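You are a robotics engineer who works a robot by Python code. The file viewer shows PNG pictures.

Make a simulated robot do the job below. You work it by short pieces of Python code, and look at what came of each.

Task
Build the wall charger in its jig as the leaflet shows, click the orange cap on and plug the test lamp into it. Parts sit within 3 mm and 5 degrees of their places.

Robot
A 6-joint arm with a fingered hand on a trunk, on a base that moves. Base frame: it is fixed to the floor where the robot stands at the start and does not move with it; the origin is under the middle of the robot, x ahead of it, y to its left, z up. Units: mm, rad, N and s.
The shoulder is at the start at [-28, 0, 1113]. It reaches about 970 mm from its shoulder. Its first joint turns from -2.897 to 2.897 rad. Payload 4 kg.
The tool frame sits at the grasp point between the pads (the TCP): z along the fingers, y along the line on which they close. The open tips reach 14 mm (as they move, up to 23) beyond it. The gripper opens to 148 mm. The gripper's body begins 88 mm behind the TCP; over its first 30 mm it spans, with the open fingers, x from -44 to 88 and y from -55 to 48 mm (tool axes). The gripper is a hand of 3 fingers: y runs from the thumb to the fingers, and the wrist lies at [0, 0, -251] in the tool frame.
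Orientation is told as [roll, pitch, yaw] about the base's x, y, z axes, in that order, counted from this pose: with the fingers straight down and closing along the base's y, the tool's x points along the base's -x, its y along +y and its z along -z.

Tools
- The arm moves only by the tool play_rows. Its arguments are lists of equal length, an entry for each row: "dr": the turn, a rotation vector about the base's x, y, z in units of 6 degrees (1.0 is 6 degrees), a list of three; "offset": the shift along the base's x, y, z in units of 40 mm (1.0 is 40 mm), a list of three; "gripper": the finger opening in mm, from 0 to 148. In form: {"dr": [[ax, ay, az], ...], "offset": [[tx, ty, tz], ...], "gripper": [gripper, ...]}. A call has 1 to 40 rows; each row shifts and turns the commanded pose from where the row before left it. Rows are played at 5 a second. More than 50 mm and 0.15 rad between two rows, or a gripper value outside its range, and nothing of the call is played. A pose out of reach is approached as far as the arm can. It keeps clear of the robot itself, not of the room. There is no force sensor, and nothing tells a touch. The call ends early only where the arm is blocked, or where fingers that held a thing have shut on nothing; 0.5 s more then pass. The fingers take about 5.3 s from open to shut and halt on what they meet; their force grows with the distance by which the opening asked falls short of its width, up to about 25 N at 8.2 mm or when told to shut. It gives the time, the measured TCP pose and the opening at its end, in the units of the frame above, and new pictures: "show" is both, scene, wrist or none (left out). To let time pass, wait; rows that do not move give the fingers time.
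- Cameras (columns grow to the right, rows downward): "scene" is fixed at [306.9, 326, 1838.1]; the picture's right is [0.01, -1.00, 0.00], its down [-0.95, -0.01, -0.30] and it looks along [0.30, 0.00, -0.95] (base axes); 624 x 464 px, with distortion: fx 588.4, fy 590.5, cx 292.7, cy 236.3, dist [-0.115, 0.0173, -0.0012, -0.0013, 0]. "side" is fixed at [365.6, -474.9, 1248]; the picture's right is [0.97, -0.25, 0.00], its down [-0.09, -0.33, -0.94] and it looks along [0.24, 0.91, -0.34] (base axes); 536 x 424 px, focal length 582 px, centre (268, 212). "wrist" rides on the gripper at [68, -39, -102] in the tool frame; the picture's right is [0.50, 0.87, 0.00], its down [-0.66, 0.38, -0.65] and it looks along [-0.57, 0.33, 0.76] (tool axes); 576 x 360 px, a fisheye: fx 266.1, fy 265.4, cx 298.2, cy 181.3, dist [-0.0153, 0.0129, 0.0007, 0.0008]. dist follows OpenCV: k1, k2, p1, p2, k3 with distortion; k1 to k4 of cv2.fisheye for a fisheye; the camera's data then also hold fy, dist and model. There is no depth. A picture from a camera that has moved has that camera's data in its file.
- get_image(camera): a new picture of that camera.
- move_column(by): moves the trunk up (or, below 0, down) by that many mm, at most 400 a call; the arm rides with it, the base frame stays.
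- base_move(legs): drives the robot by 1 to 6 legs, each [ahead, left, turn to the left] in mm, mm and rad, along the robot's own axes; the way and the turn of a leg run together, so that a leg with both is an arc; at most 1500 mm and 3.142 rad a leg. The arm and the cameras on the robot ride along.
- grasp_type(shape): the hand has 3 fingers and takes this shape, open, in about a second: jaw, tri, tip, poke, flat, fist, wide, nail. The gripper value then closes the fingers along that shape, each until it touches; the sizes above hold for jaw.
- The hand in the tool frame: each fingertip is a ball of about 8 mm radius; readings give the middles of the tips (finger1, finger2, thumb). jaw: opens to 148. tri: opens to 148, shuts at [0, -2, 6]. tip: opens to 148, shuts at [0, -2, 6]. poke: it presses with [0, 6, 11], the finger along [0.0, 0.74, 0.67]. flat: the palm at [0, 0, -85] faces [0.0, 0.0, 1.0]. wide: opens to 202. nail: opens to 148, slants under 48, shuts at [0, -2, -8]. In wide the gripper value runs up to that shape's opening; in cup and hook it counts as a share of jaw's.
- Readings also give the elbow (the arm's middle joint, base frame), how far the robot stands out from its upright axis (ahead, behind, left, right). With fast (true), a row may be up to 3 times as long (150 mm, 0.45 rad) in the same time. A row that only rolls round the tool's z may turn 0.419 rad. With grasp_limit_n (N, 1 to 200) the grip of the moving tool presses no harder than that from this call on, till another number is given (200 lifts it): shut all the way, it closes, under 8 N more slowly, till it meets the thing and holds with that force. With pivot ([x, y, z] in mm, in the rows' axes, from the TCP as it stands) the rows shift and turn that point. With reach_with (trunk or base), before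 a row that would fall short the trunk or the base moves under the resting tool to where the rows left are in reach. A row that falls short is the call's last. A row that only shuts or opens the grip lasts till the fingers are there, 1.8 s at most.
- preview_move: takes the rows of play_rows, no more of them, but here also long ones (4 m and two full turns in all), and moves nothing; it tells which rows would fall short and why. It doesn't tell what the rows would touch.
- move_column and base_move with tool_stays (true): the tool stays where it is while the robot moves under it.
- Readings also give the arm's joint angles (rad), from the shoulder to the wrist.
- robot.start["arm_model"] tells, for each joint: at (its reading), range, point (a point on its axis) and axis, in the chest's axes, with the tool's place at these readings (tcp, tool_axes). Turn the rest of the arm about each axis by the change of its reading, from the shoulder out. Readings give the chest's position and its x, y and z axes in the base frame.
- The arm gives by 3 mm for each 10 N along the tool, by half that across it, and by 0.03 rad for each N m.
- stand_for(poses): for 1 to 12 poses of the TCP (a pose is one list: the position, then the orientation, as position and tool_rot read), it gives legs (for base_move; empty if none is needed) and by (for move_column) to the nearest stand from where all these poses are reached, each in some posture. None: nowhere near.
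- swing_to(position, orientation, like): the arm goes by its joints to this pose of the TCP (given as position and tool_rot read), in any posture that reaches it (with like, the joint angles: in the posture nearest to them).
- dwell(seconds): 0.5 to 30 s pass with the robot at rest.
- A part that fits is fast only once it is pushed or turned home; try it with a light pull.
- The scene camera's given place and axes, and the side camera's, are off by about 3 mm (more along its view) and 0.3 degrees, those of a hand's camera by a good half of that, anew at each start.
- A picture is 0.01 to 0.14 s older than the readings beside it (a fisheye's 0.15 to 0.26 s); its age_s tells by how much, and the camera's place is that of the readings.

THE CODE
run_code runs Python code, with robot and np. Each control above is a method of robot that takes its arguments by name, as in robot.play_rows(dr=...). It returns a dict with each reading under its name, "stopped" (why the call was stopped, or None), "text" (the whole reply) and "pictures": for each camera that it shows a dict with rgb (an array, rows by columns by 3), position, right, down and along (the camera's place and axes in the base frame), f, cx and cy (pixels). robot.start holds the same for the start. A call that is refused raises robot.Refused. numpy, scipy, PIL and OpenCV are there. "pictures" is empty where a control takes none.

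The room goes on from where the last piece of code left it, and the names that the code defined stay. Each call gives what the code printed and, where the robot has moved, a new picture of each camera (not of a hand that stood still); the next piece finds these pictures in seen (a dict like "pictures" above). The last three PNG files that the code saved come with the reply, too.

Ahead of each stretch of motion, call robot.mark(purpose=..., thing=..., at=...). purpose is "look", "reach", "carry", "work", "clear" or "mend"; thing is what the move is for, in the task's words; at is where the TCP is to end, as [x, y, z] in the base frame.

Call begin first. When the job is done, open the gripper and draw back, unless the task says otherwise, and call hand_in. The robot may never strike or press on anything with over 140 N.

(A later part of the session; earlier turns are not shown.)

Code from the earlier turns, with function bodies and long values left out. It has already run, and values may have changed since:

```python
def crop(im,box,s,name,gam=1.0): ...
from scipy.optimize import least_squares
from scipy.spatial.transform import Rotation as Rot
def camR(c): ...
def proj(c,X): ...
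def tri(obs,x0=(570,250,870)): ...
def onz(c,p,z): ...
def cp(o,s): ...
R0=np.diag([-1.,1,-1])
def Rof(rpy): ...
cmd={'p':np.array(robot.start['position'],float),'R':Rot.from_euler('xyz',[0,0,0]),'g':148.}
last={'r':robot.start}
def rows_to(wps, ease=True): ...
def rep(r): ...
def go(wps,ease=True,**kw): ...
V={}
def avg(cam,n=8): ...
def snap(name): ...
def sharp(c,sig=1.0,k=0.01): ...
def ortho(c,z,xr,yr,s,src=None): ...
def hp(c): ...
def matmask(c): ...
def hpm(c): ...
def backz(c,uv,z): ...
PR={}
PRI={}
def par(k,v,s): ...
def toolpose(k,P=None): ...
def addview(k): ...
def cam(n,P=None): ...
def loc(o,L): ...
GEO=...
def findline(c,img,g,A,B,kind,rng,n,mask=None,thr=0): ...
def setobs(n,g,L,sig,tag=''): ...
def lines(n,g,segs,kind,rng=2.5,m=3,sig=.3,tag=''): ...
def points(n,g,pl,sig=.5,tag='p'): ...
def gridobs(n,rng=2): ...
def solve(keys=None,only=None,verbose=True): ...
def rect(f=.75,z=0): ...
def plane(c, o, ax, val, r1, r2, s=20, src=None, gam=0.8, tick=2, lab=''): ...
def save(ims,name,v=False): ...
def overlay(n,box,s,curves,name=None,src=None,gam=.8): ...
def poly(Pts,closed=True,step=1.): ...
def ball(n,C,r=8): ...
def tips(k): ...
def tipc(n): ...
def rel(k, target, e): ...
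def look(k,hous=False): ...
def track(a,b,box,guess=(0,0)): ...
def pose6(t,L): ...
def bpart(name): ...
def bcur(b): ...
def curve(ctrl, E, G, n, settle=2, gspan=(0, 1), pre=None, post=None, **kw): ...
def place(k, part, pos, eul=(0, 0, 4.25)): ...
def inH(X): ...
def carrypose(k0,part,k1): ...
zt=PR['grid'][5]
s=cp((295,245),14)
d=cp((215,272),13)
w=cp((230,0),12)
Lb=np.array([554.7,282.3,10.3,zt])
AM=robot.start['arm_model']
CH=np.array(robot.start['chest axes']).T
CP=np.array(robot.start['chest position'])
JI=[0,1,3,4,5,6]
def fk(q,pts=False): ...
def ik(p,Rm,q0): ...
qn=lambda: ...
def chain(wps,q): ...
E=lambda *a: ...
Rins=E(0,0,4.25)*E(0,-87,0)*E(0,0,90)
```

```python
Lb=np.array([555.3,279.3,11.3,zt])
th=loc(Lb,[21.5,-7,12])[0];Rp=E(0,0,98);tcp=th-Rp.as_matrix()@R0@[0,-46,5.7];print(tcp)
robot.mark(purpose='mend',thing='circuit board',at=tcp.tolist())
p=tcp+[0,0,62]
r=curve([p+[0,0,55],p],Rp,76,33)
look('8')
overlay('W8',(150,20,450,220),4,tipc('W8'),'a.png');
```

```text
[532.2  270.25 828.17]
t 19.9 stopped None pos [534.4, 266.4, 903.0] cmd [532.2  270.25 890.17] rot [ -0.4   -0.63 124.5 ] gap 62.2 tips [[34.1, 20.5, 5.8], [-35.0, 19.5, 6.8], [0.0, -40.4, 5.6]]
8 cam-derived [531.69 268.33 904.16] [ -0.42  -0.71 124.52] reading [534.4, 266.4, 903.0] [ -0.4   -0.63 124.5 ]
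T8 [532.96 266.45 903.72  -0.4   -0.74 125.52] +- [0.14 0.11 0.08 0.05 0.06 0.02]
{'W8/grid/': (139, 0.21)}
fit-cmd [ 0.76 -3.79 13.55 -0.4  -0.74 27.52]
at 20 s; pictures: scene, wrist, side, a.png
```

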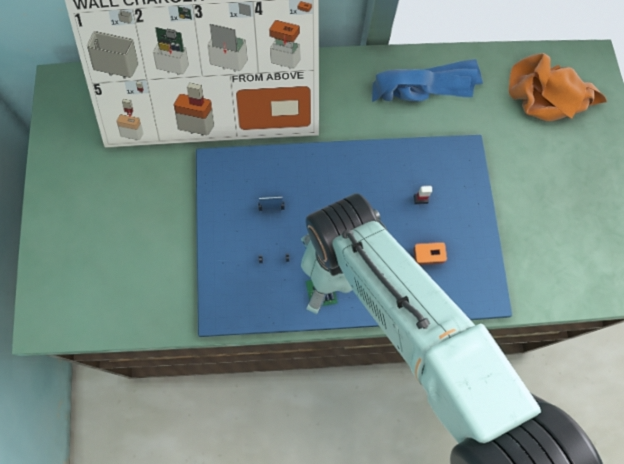

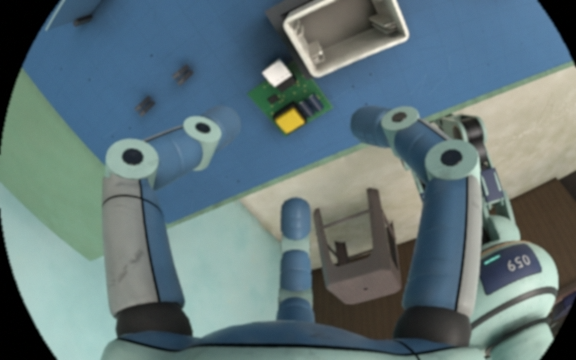

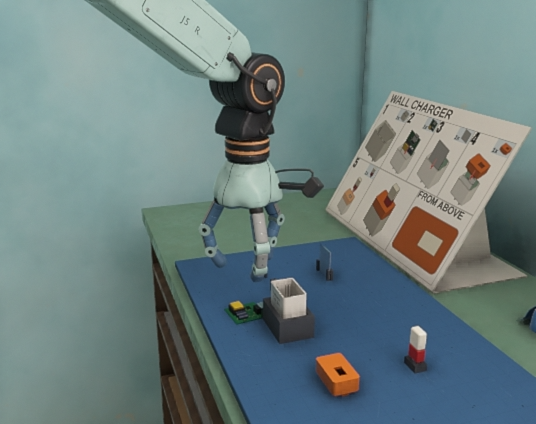

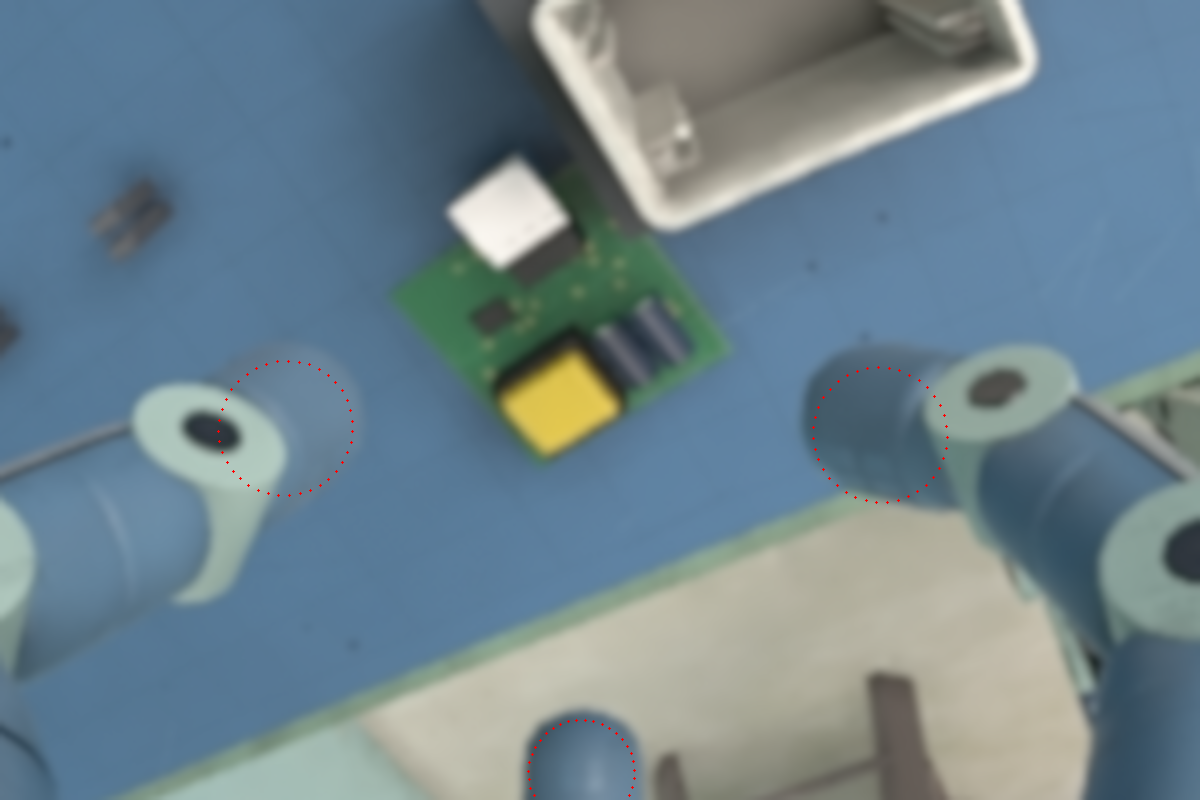

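```python
print(last['r']['text'])
PRI['T8'][1][:]=[1.5,1.5,1.5,.2,.2,1.5]
lines('W8','hous',[((-1,-.75,0),(-1,.75,0)),((-.7,1,0),(.6,1,0))],'+',3)
solve(['T8'],lambda o:o[0]=='W8')
overlay('W8',(275,0,420,85),10,[(poly(GEO['hous'](PR,np.array([[1,1,0],[1,-1,0],[-1,-1,0],[-1,1,0.]]))),(255,0,0))],'a.png',None,1.2)
Hh=PR['hous']
save([plane(cam('W8'),Hh,'z',-8,(-20,20),(-30,32),16,None,1.2),plane(cam('W8'),Hh,'y',18,(-19,19),(-44,4),14,None,1.2,lab='left'),plane(cam('W8'),Hh,'y',-18,(-19,5),(-44,4),14,None,1.,lab='right')],'b.png')
```

```text
time: 19.9
position: [534.4, 266.4, 903.0]
tool_rot: [-0.007, -0.011, 2.173]
finger_gap: 62.2
shape: jaw
fingertips: [[34.1, 20.5, 5.8], [-35.0, 19.5, 6.8], [0.0, -40.4, 5.6]]
joint angles: [-0.447, 0.759, 0.0, 1.288, -0.059, 0.96, 3.016]
elbow: [261.3, 124.7, 1317.7]
out of reach, approached as far as the arm can: row 26 (row 26: joint 6 at its end (1 is at the shoulder); short by 4.0 mm and 0.105 rad)
joints allow a turn about the tool's z of: [0.0, -5.934]
trunk travel left (down, up): [-263.0, 54.0]
robot x, y, heading: [-0.6, -3.2, -0.004]
stands out: [634.0, 286.0, 336.0, 260.0]
chest position: [-56.9, -0.4, 1116.5]
chest axes: [[0.9896, 0.0, -0.1437], [0.0, 1.0, 0.0], [0.1437, 0.0, 0.9896]]
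T8 [533.28 266.15 903.82  -0.33  -0.92 125.53] +- [0.1  0.09 0.08 0.04 0.05 0.02]
{'W8/grid/': (139, 0.23), 'W8/hous/+': (6, 0.65)}
at 20 s; pictures: a.png, b.png
```

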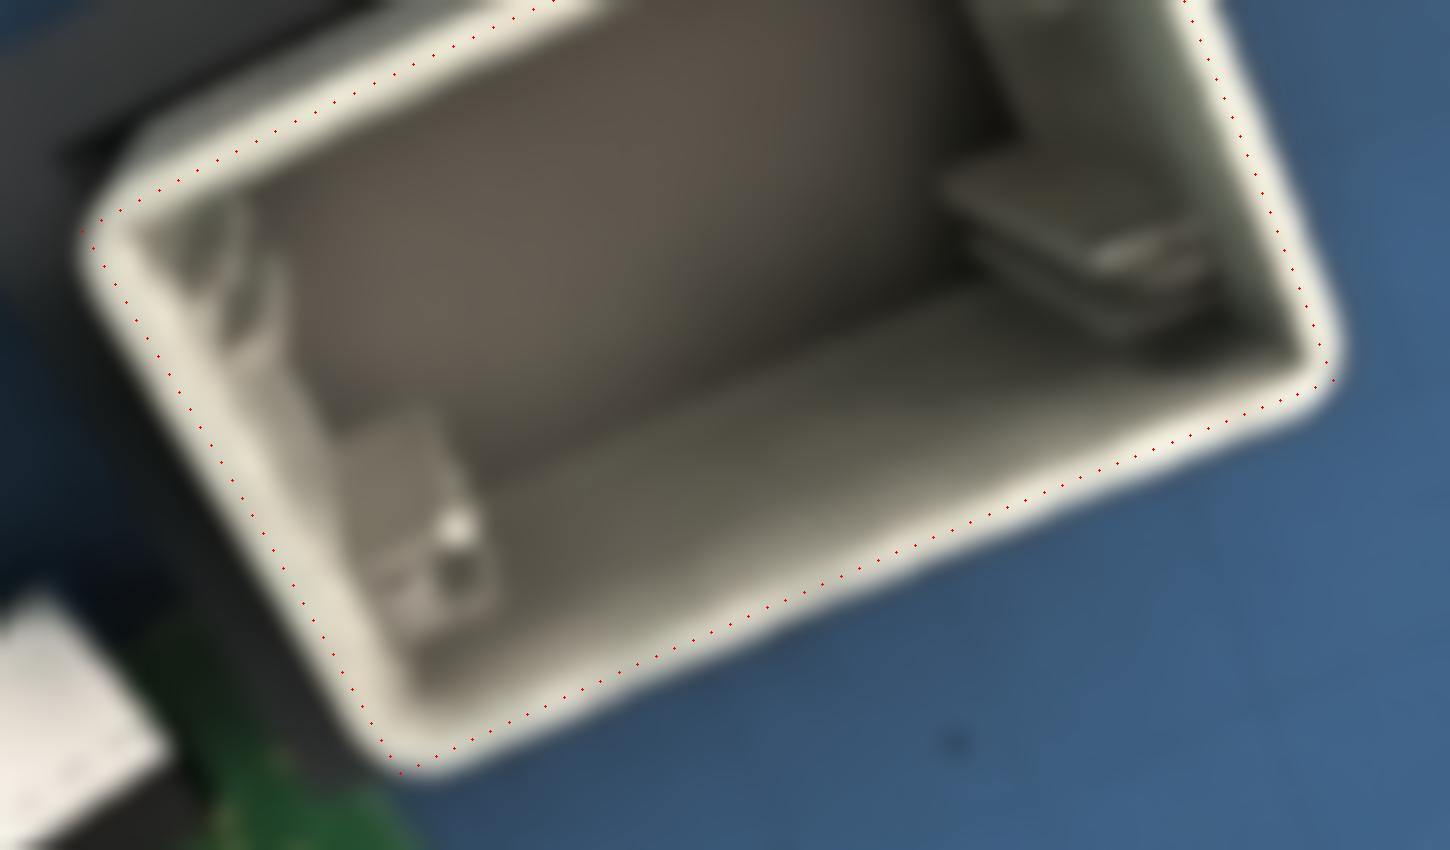

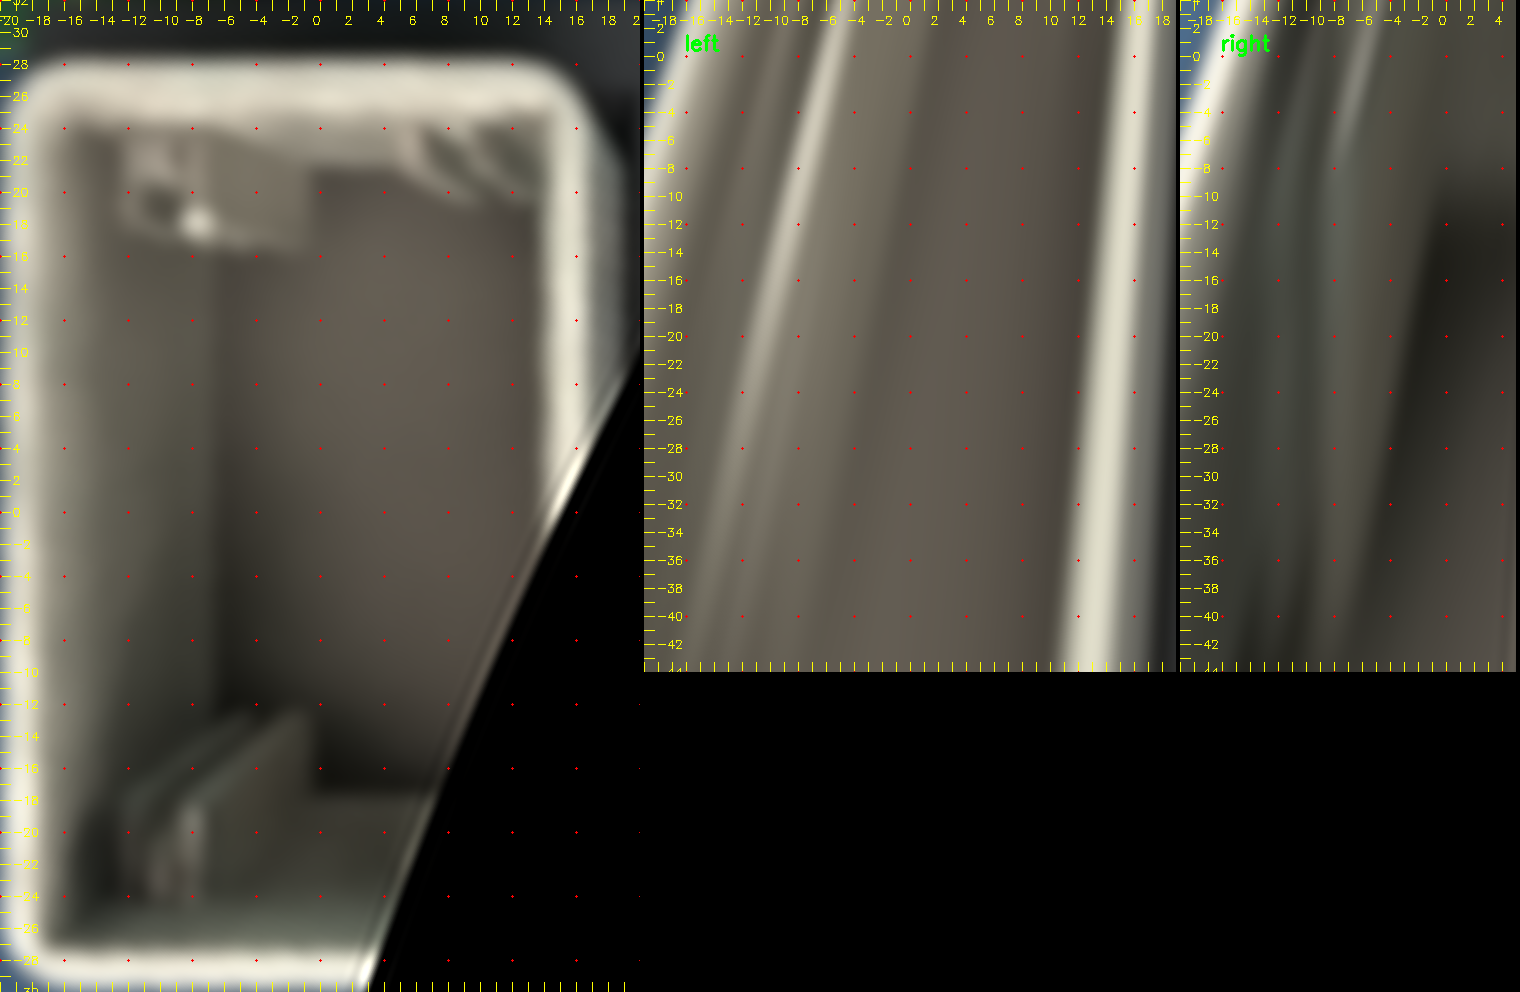

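```python
pv=robot.preview_move(dr=[[0,0,0]],offset=[[0,0,0]],gripper=[63.]);print(pv)
print(tips('8'), last['r']['position']+np.array(last['r']['fingertips'])@Rof(last['r']['tool_rot']).T)
ax=-Rof(last['r']['tool_rot'])[:,2]
wts=np.array([.3,.7]+[1]*13+[.7,.3]);ang=wts/wts.sum()*333.5
rows=dict(dr=[(ax*a/6).tolist() for a in ang],offset=[[0,0,0]]*len(ang),gripper=np.linspace(64,76,len(ang)).tolist())
print(robot.preview_move(**rows)['text'])
```

```text
{'stopped': None, 'text': 'every row is in reach\nfingertips at the last pose, as now bent (base frame): [[537.0, 227.0, 896.0], [498.0, 283.0, 898.0], [567.0, 289.0, 897.0]]', 'every row is in reach': '', 'fingertips at the last pose, as now bent (base frame)': [[537.0, 227.0, 896.0], [498.0, 283.0, 898.0], [567.0, 289.0, 897.0]], 'pictures': {}}
[[536.38 226.58 897.35]
 [497.04 283.41 897.47]
 [566.13 289.71 898.45]] [[536.82 226.76 896.68]
 [498.5  284.29 896.45]
 [567.69 289.35 897.68]]
every row is in reach
fingertips at the last pose, as now bent (base frame): [[519.0, 230.0, 897.0], [510.0, 298.0, 898.0], [574.0, 272.0, 897.0]]
at 20 s; pictures: scene, wrist, side
```

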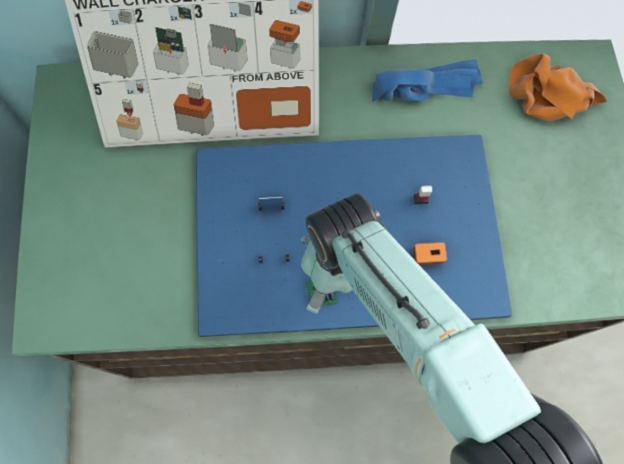

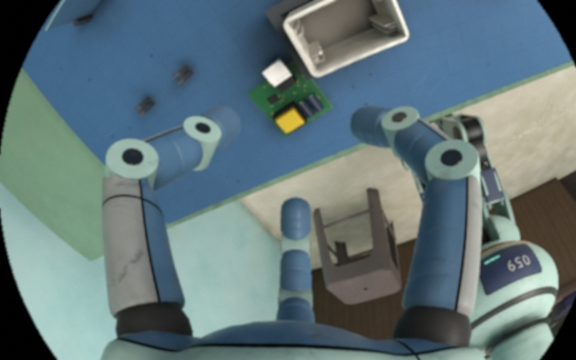

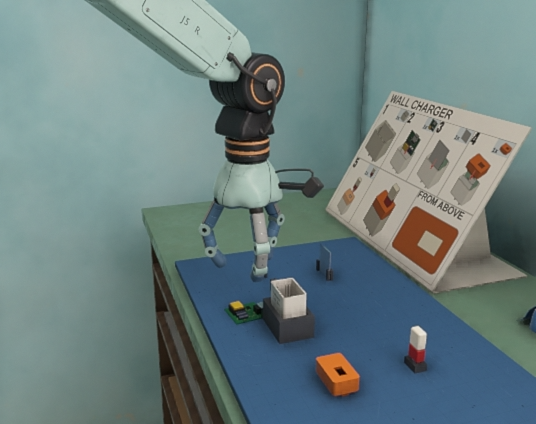

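```python
robot.mark(purpose='mend',thing='circuit board',at=tcp.tolist())
for i in range(2): rows['dr'].append([0,0,0]);rows['offset'].append([0,0,0]);rows['gripper'].append(76.)
r=robot.play_rows(**rows);last['r']=r
cmd.update(p=np.array(r['position']),R=Rot.from_euler('xyz',r['tool_rot']),g=76.);rep(r);print(r['joint angles'])
def rep(r):
    print('t',r['time'],'stopped',r['stopped'],'pos',r['position'],'cmd',cmd['p'],'rot',np.degrees(r['tool_rot']),'gap',r['finger_gap'],'tips',r['fingertips'],'q',r['joint angles'])
    for l in r['text'].split('\n'):
        if 'reach' in l or 'short' in l or 'commanded' in l: print('!!!',l)
look('9',hous=[0])
for k in '1235': PRI['T'+k][1][:3]=1.8
solve([k for k in PR if k not in('board','sock')],verbose=False)
for k in PR: print(k,PR[k])
overlay('W9',(150,0,450,220),4,tipc('W9'),'a.png');
```

```text
t 23.8 stopped None pos [534.2, 266.4, 902.5] cmd [534.2 266.4 902.5] rot [ 0.17 -1.26 97.98] gap 75.1 tips [[39.2, 23.3, 6.2], [-38.9, 22.9, 6.8], [-0.5, -46.4, 6.7]]
[-0.443, 0.759, 0.0, 1.288, -0.049, 0.958, -2.813]
9 cam-derived [531.18 266.84 903.03] [ 0.09 -1.2  98.02] reading [534.2, 266.4, 902.5] [ 0.17 -1.26 97.98]
T9 [533.11 266.29 902.55   0.06  -1.25  98.04] +- [0.09 0.1  0.11 0.04 0.05 0.02]
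{'W9/grid/': (145, 0.21), 'W9/hous/+': (2, 0.9)}
fit-cmd [-1.09 -0.11  0.05 -0.11  0.01  0.06]
S [ 3.04 -1.39  0.08 -0.11 -0.15  0.  ]
D [ 0.69  0.48 -1.3  -0.07 -0.07 -0.06]
M [ 1.4   1.38 -0.4   0.03 -0.19 -0.09]
Wi [0.   0.51 0.34]
grid [ -2.49   0.07   4.24  19.91  19.93 810.33]
hous [579.55 218.53   4.28 874.18  16.16  26.17]
jig [579.54 218.52   4.32 843.87  25.45  35.53]
cap [599.74  79.58   4.25 834.57  17.52  27.65]
plate [689.07 367.39   4.2  860.12  20.46]
board [588.6  359.99   4.44 860.6   23.78]
sock [-7.87 -8.53  7.01  3.65  7.43]
T0 [ 388.32  143.18 1118.84    0.      0.1    -0.02]
T1 [571.43 197.99 936.28   0.18   0.14 -87.08]
T2 [586.63 351.34 891.7   -0.02  -0.12 -88.13]
T3 [586.89 356.17 864.7   -0.15  -0.13 -85.78]
T4 [588.38 356.7  863.22  -0.1   -0.08 -85.66]
T5 [589.7  356.29 897.39   0.02  -0.07 -85.66]
T6 [589.11 356.89 898.99  -0.02  -0.07 -85.68]
bg [ 24.01  49.74  -7.97  -8.53   7.39   3.64   7.4   -4.59  -6.99 -28.69]
B0 [588.45 360.1  860.44  -0.13  -0.58   4.41]
B6 [588.64 360.57 897.14  -0.85  -3.54   5.03]
T7 [588.3  228.62 944.19  -2.55   1.03 -86.14]
T8 [532.77 266.58 903.81  -0.38  -0.81 125.52]
T9 [532.96 266.69 902.56   0.05  -1.24  98.02]
at 24 s; pictures: scene, wrist, side, a.png
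```

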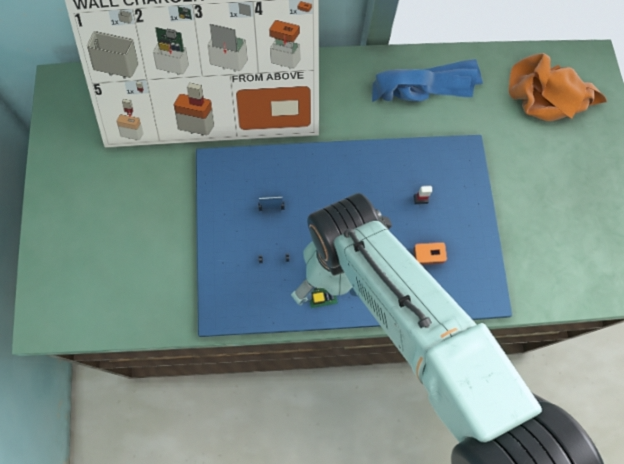

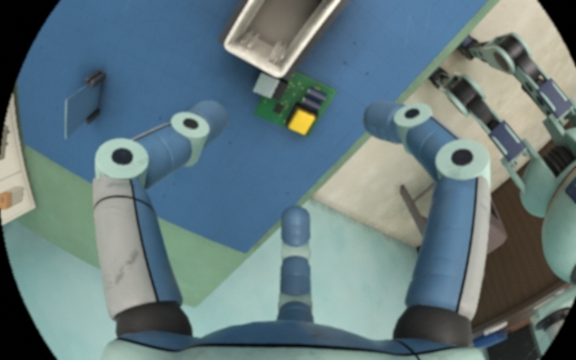

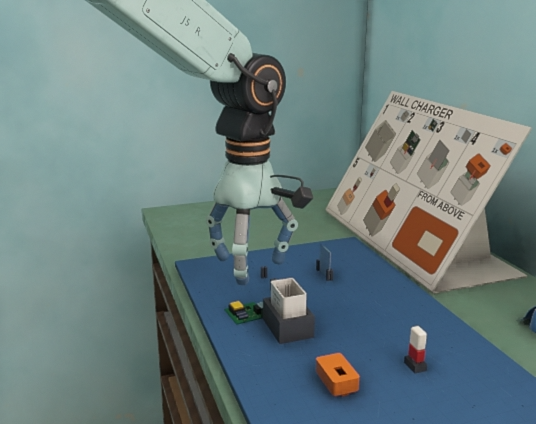

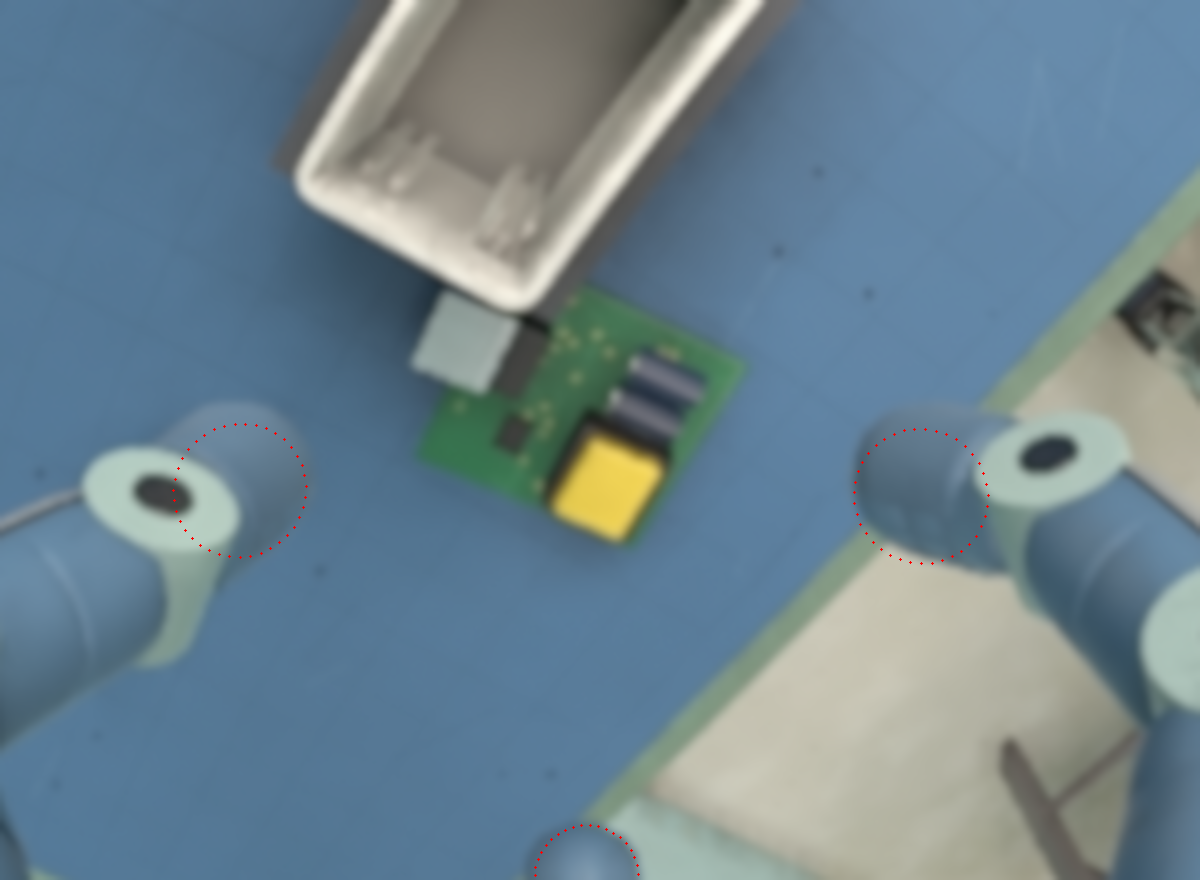

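```python
p,e=rel('9',tcp,(0,0,98));print(p,e)
robot.mark(purpose='mend',thing='circuit board',at=(tcp+[-27,-1,0]).tolist())
r=curve([p+[0,0,55],p+[0,0,25],p],e,None,10)
look('10')
overlay('W10',(150,40,450,260),4,tipc('W10'),'a.png');overlay('D10',(195,240,325,350),9,tipc('D10'),'b.png');
```

```text
[533.44 269.96 828.11] [ 0.12 -0.02 97.95]
t 26.3 stopped None pos [533.5, 271.6, 828.0] cmd [533.44 269.96 828.11] rot [-0.17 -0.11 97.92] gap 75.1 tips [[39.2, 23.3, 6.2], [-38.9, 22.9, 6.8], [-0.5, -46.4, 6.7]] q [-0.449, 0.88, 0.0, 1.286, -0.082, 0.843, -2.779]
10 cam-derived [531.16 270.29 828.95] [-0.26 -0.11 97.84] reading [533.5, 271.6, 828.0] [-0.17 -0.11 97.92]
T10 [532.1  270.42 827.88  -0.2   -0.16  97.86] +- [0.06 0.05 0.06 0.04 0.03 0.02]
{'W10/grid/': (116, 0.21)}
fit-cmd [-1.34  0.46 -0.23 -0.32 -0.14 -0.09]
at 26 s; pictures: scene, wrist, side, a.png, b.png
```

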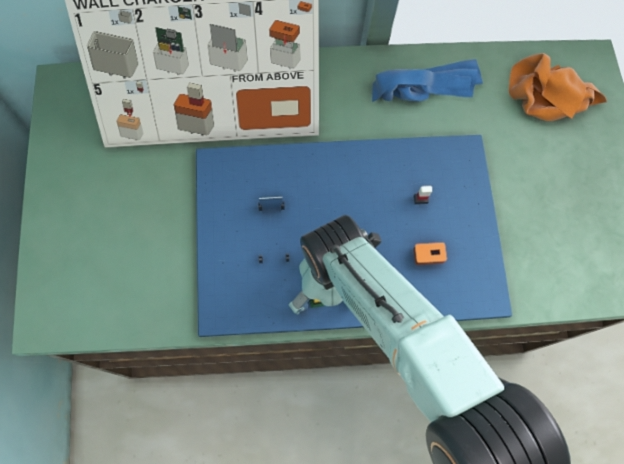

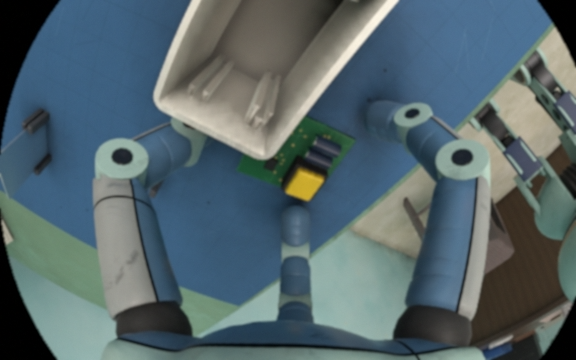

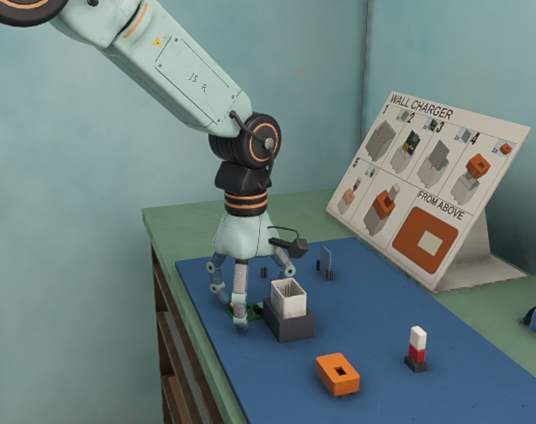

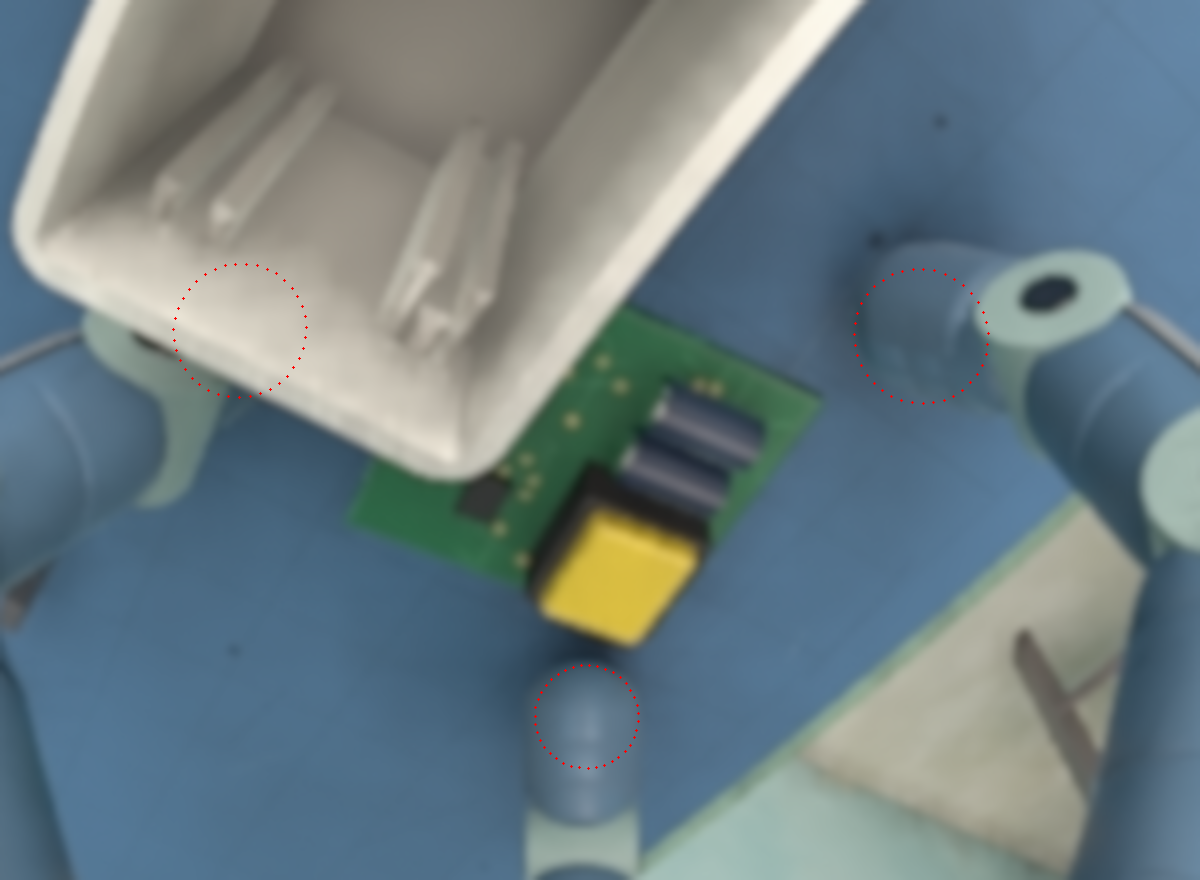

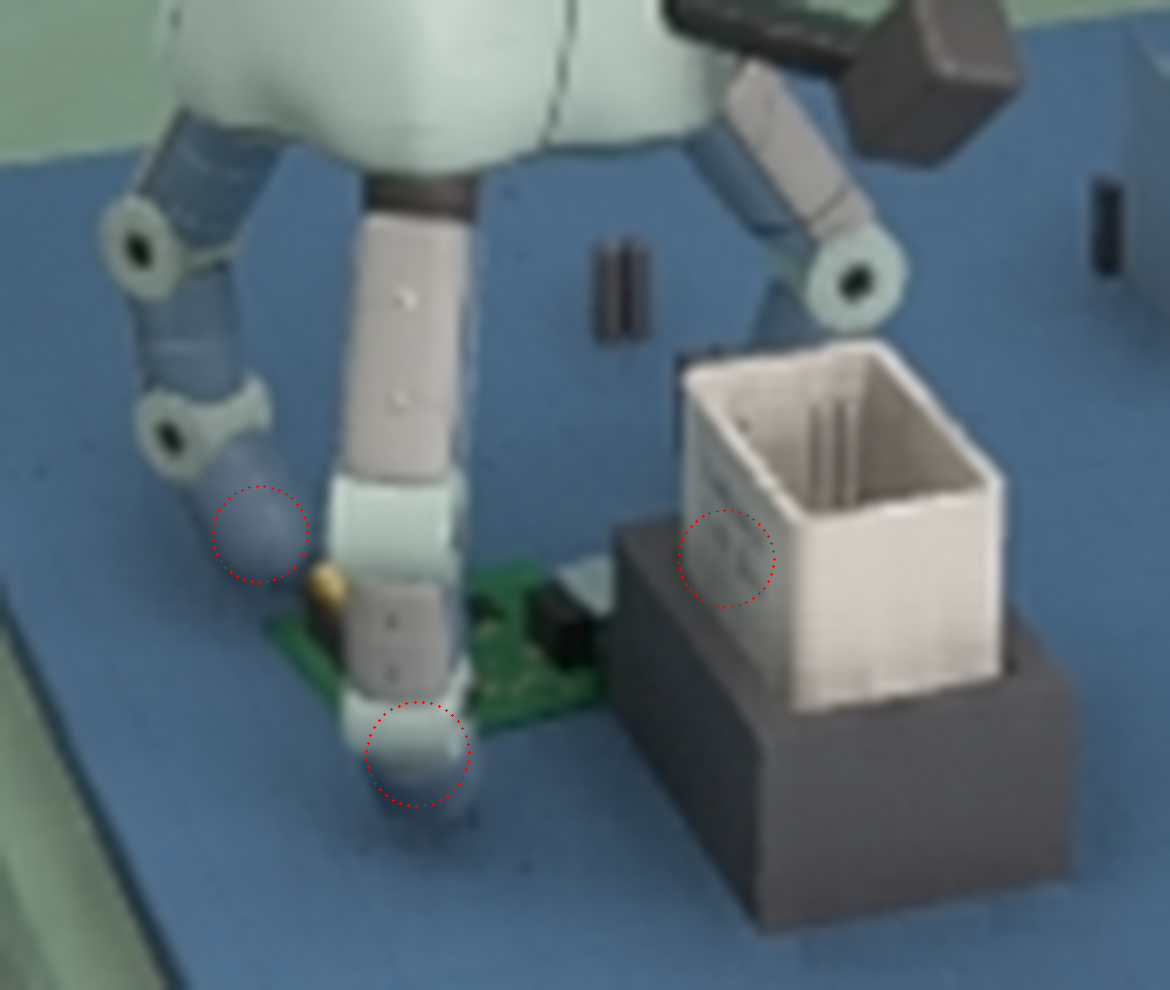

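```python
p0=cmd['p'].copy();p1=p0+[-35,-1.5,0.3]
r=go([(p1,None,None,9)])
p2=p1+[28.3,4,17]
r=curve([p1+[3,0,24],p1+[15,2,20],p2],None,30,11,gspan=(.2,1))
look('11')
overlay('W11',(200,40,420,240),6,tipc('W11'),'a.png');overlay('D11',(175,240,305,350),9,tipc('D11'),'b.png');
```

```text
t 28.3 stopped None pos [498.3, 269.7, 827.6] cmd [498.44 268.46 828.41] rot [-0.11 -0.17 97.92] gap 75.2 tips [[39.2, 23.3, 6.2], [-38.9, 22.9, 6.8], [-0.5, -46.4, 6.7]] q [-0.471, 0.808, 0.0, 1.449, -0.094, 0.752, -2.742]
t 31.6 stopped None pos [526.8, 272.6, 846.0] cmd [526.74 272.46 845.41] rot [-0.17  0.23 97.75] gap 30.4 tips [[19.9, 10.9, 6.3], [-20.2, 10.6, 6.2], [-0.4, -22.8, 5.6]] q [-0.463, 0.843, 0.0, 1.307, -0.093, 0.864, -2.761]
11 cam-derived [524.98 273.76 845.07] [-0.1   0.39 97.85] reading [526.8, 272.6, 846.0] [-0.17  0.23 97.75]
T11 [525.9  272.94 845.56  -0.15   0.34  97.83] +- [0.08 0.07 0.09 0.04 0.04 0.03]
{'W11/grid/': (108, 0.21)}
fit-cmd [-0.84  0.49  0.14 -0.27  0.36 -0.12]
at 32 s; pictures: scene, wrist, side, a.png, b.png
```

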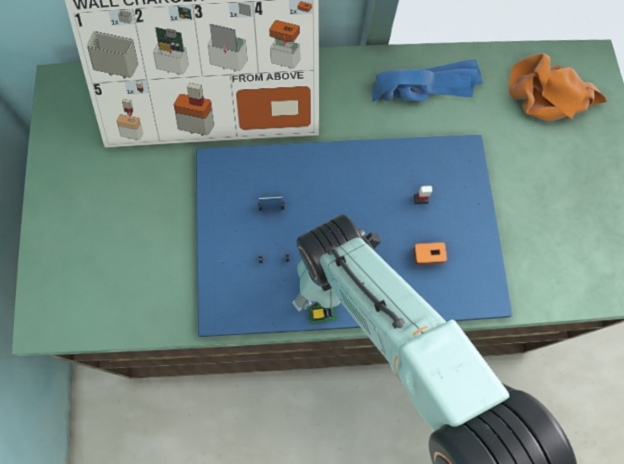

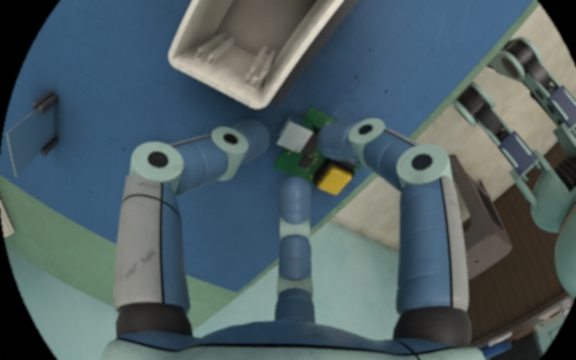

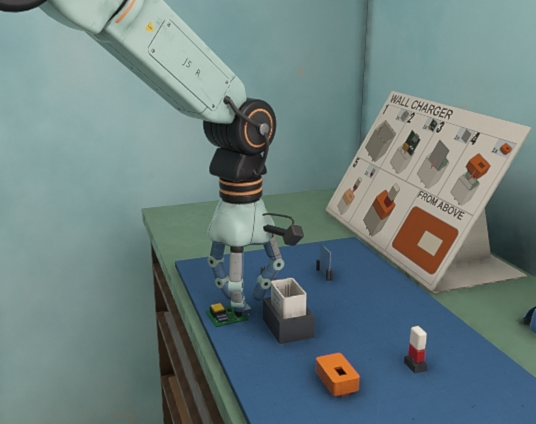

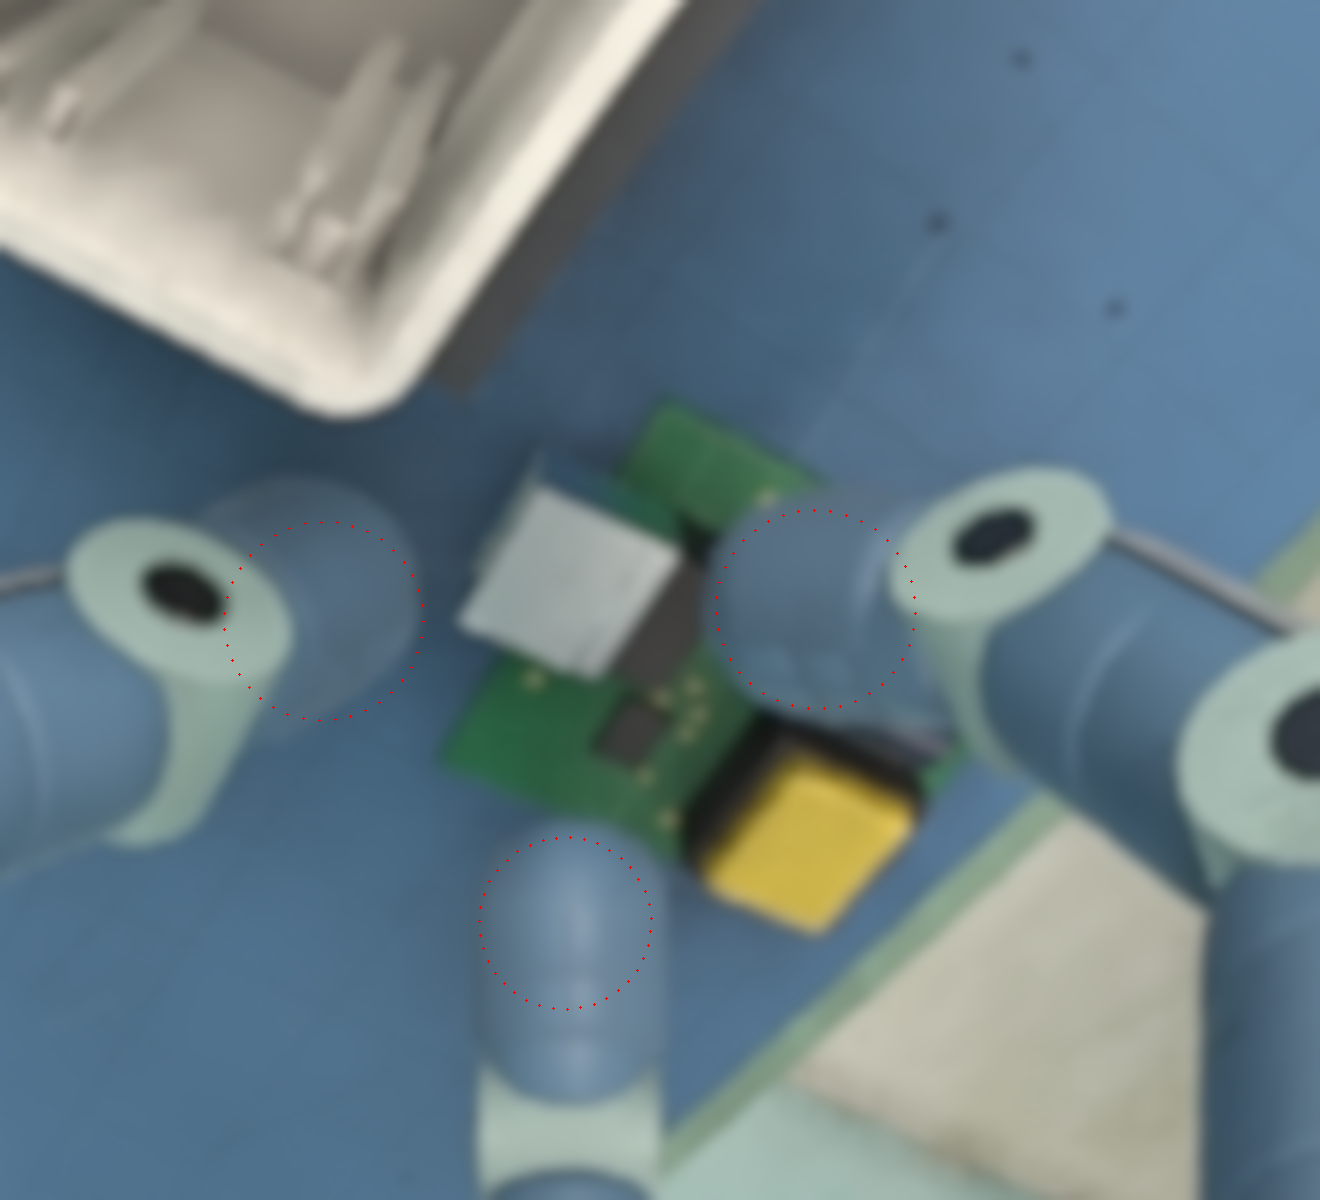

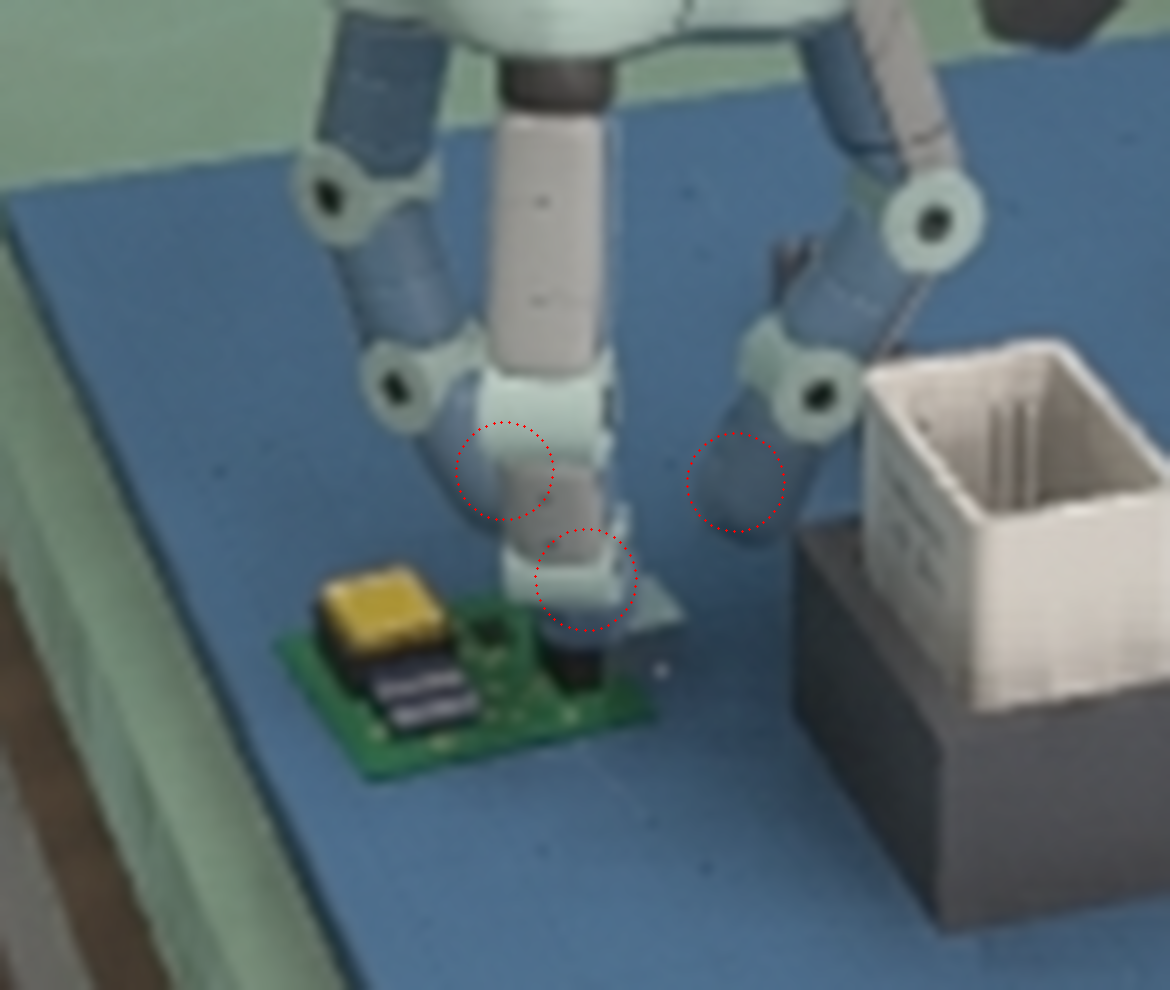

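```python
zt=PR['grid'][5];w=cp((200,40),6);d=cp((175,240),9);c=cam('W11')
A=backz(c,[w(440,762),w(665,398)],zt+1.5);print(A,A.mean(0),np.degrees(np.arctan2(*(A[1]-A[0])[[0,1]]*[1,-1])))
Sx=backz(c,[w(538,487),w(683,555),w(597,682),w(455,622)],zt+13.2);print(Sx,Sx.mean(0))
print(backz(cam('D11'),[d(660,716),d(368,782),d(272,640)],zt+1))
print(tri([(c,w(538,487)),(cam('D11'),d(688,618))]))
Lb=np.array([*A.mean(0)[:2],9.5,zt])
save([plane(c,Lb,'z',1.6,(-56,14),(-30,30),11,sharp(c),.6,tick=4),plane(c,Lb,'z',13.2,(-56,14),(-30,30),11,sharp(c),.6,tick=4)],'a.png')
```

```text
[[522.32 301.62 811.83]
 [530.31 253.94 811.83]] [526.32 277.78 811.83] 9.513797994632911
[[537.26 263.54 823.53]
 [522.95 261.09 823.53]
 [520.45 276.74 823.53]
 [534.88 279.41 823.53]] [528.89 270.19 823.53]
[[530.22 254.34 811.33]
 [480.88 246.17 811.33]
 [473.3  294.78 811.33]]
(array([537.18, 263.66, 823.26]), array([0., 0., 0., 0.]))
at 32 s; pictures: a.png
```

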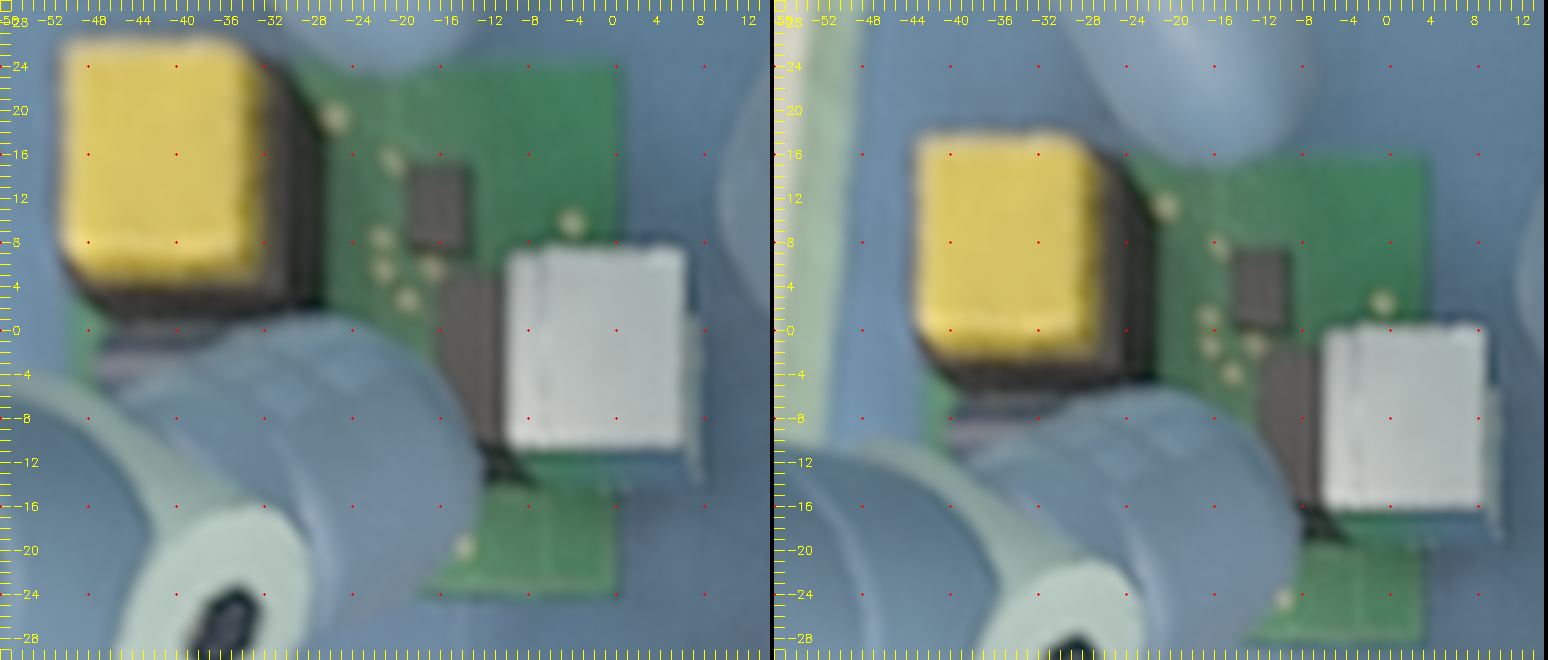

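```python
Rg=E(0,0,9.5)*E(0,3,0)*E(0,0,90);tg=loc(Lb,[-1.3,-8,9.9])[0]-Rg.as_matrix()@R0@[0,0,6]
p,e=rel('11',tg,Rg.as_euler('xyz',degrees=True));print(tg,p,e)
robot.mark(purpose='mend',thing='circuit board',at=tg.tolist())
r=curve([p+[0,0,14],p],e,26,6,gspan=(0,.1))
look('12')
overlay('W12',(200,60,420,240),6,tipc('W12'),'a.png',sharp(V['12']['W']),.7);overlay('D12',(195,270,285,335),12,tipc('D12'),'b.png');
```

```text
[526.67 269.73 826.22] [527.51 269.24 826.08] [ 3.27 -0.36 99.62]
t 33.3 stopped None pos [526.5, 269.6, 829.1] cmd [527.51 269.24 826.08] rot [ 2.86 -0.34 99.41] gap 26.0 tips [[17.8, 10.8, 6.0], [-18.3, 10.6, 5.5], [0.1, -21.8, 6.1]] q [-0.445, 0.899, 0.0, 1.244, -0.054, 0.915, -2.827]
12 cam-derived [524.84 270.36 828.46] [ 2.73 -0.29 99.33] reading [526.5, 269.6, 829.1] [ 2.86 -0.34 99.41]
T12 [526.26 270.22 828.41   2.78  -0.27  99.4 ] +- [0.06 0.06 0.07 0.04 0.03 0.02]
{'W12/grid/': (113, 0.2)}
fit-cmd [-1.25  0.98  2.33 -0.48  0.09 -0.22]
at 33 s; pictures: scene, wrist, side, a.png, b.png
```

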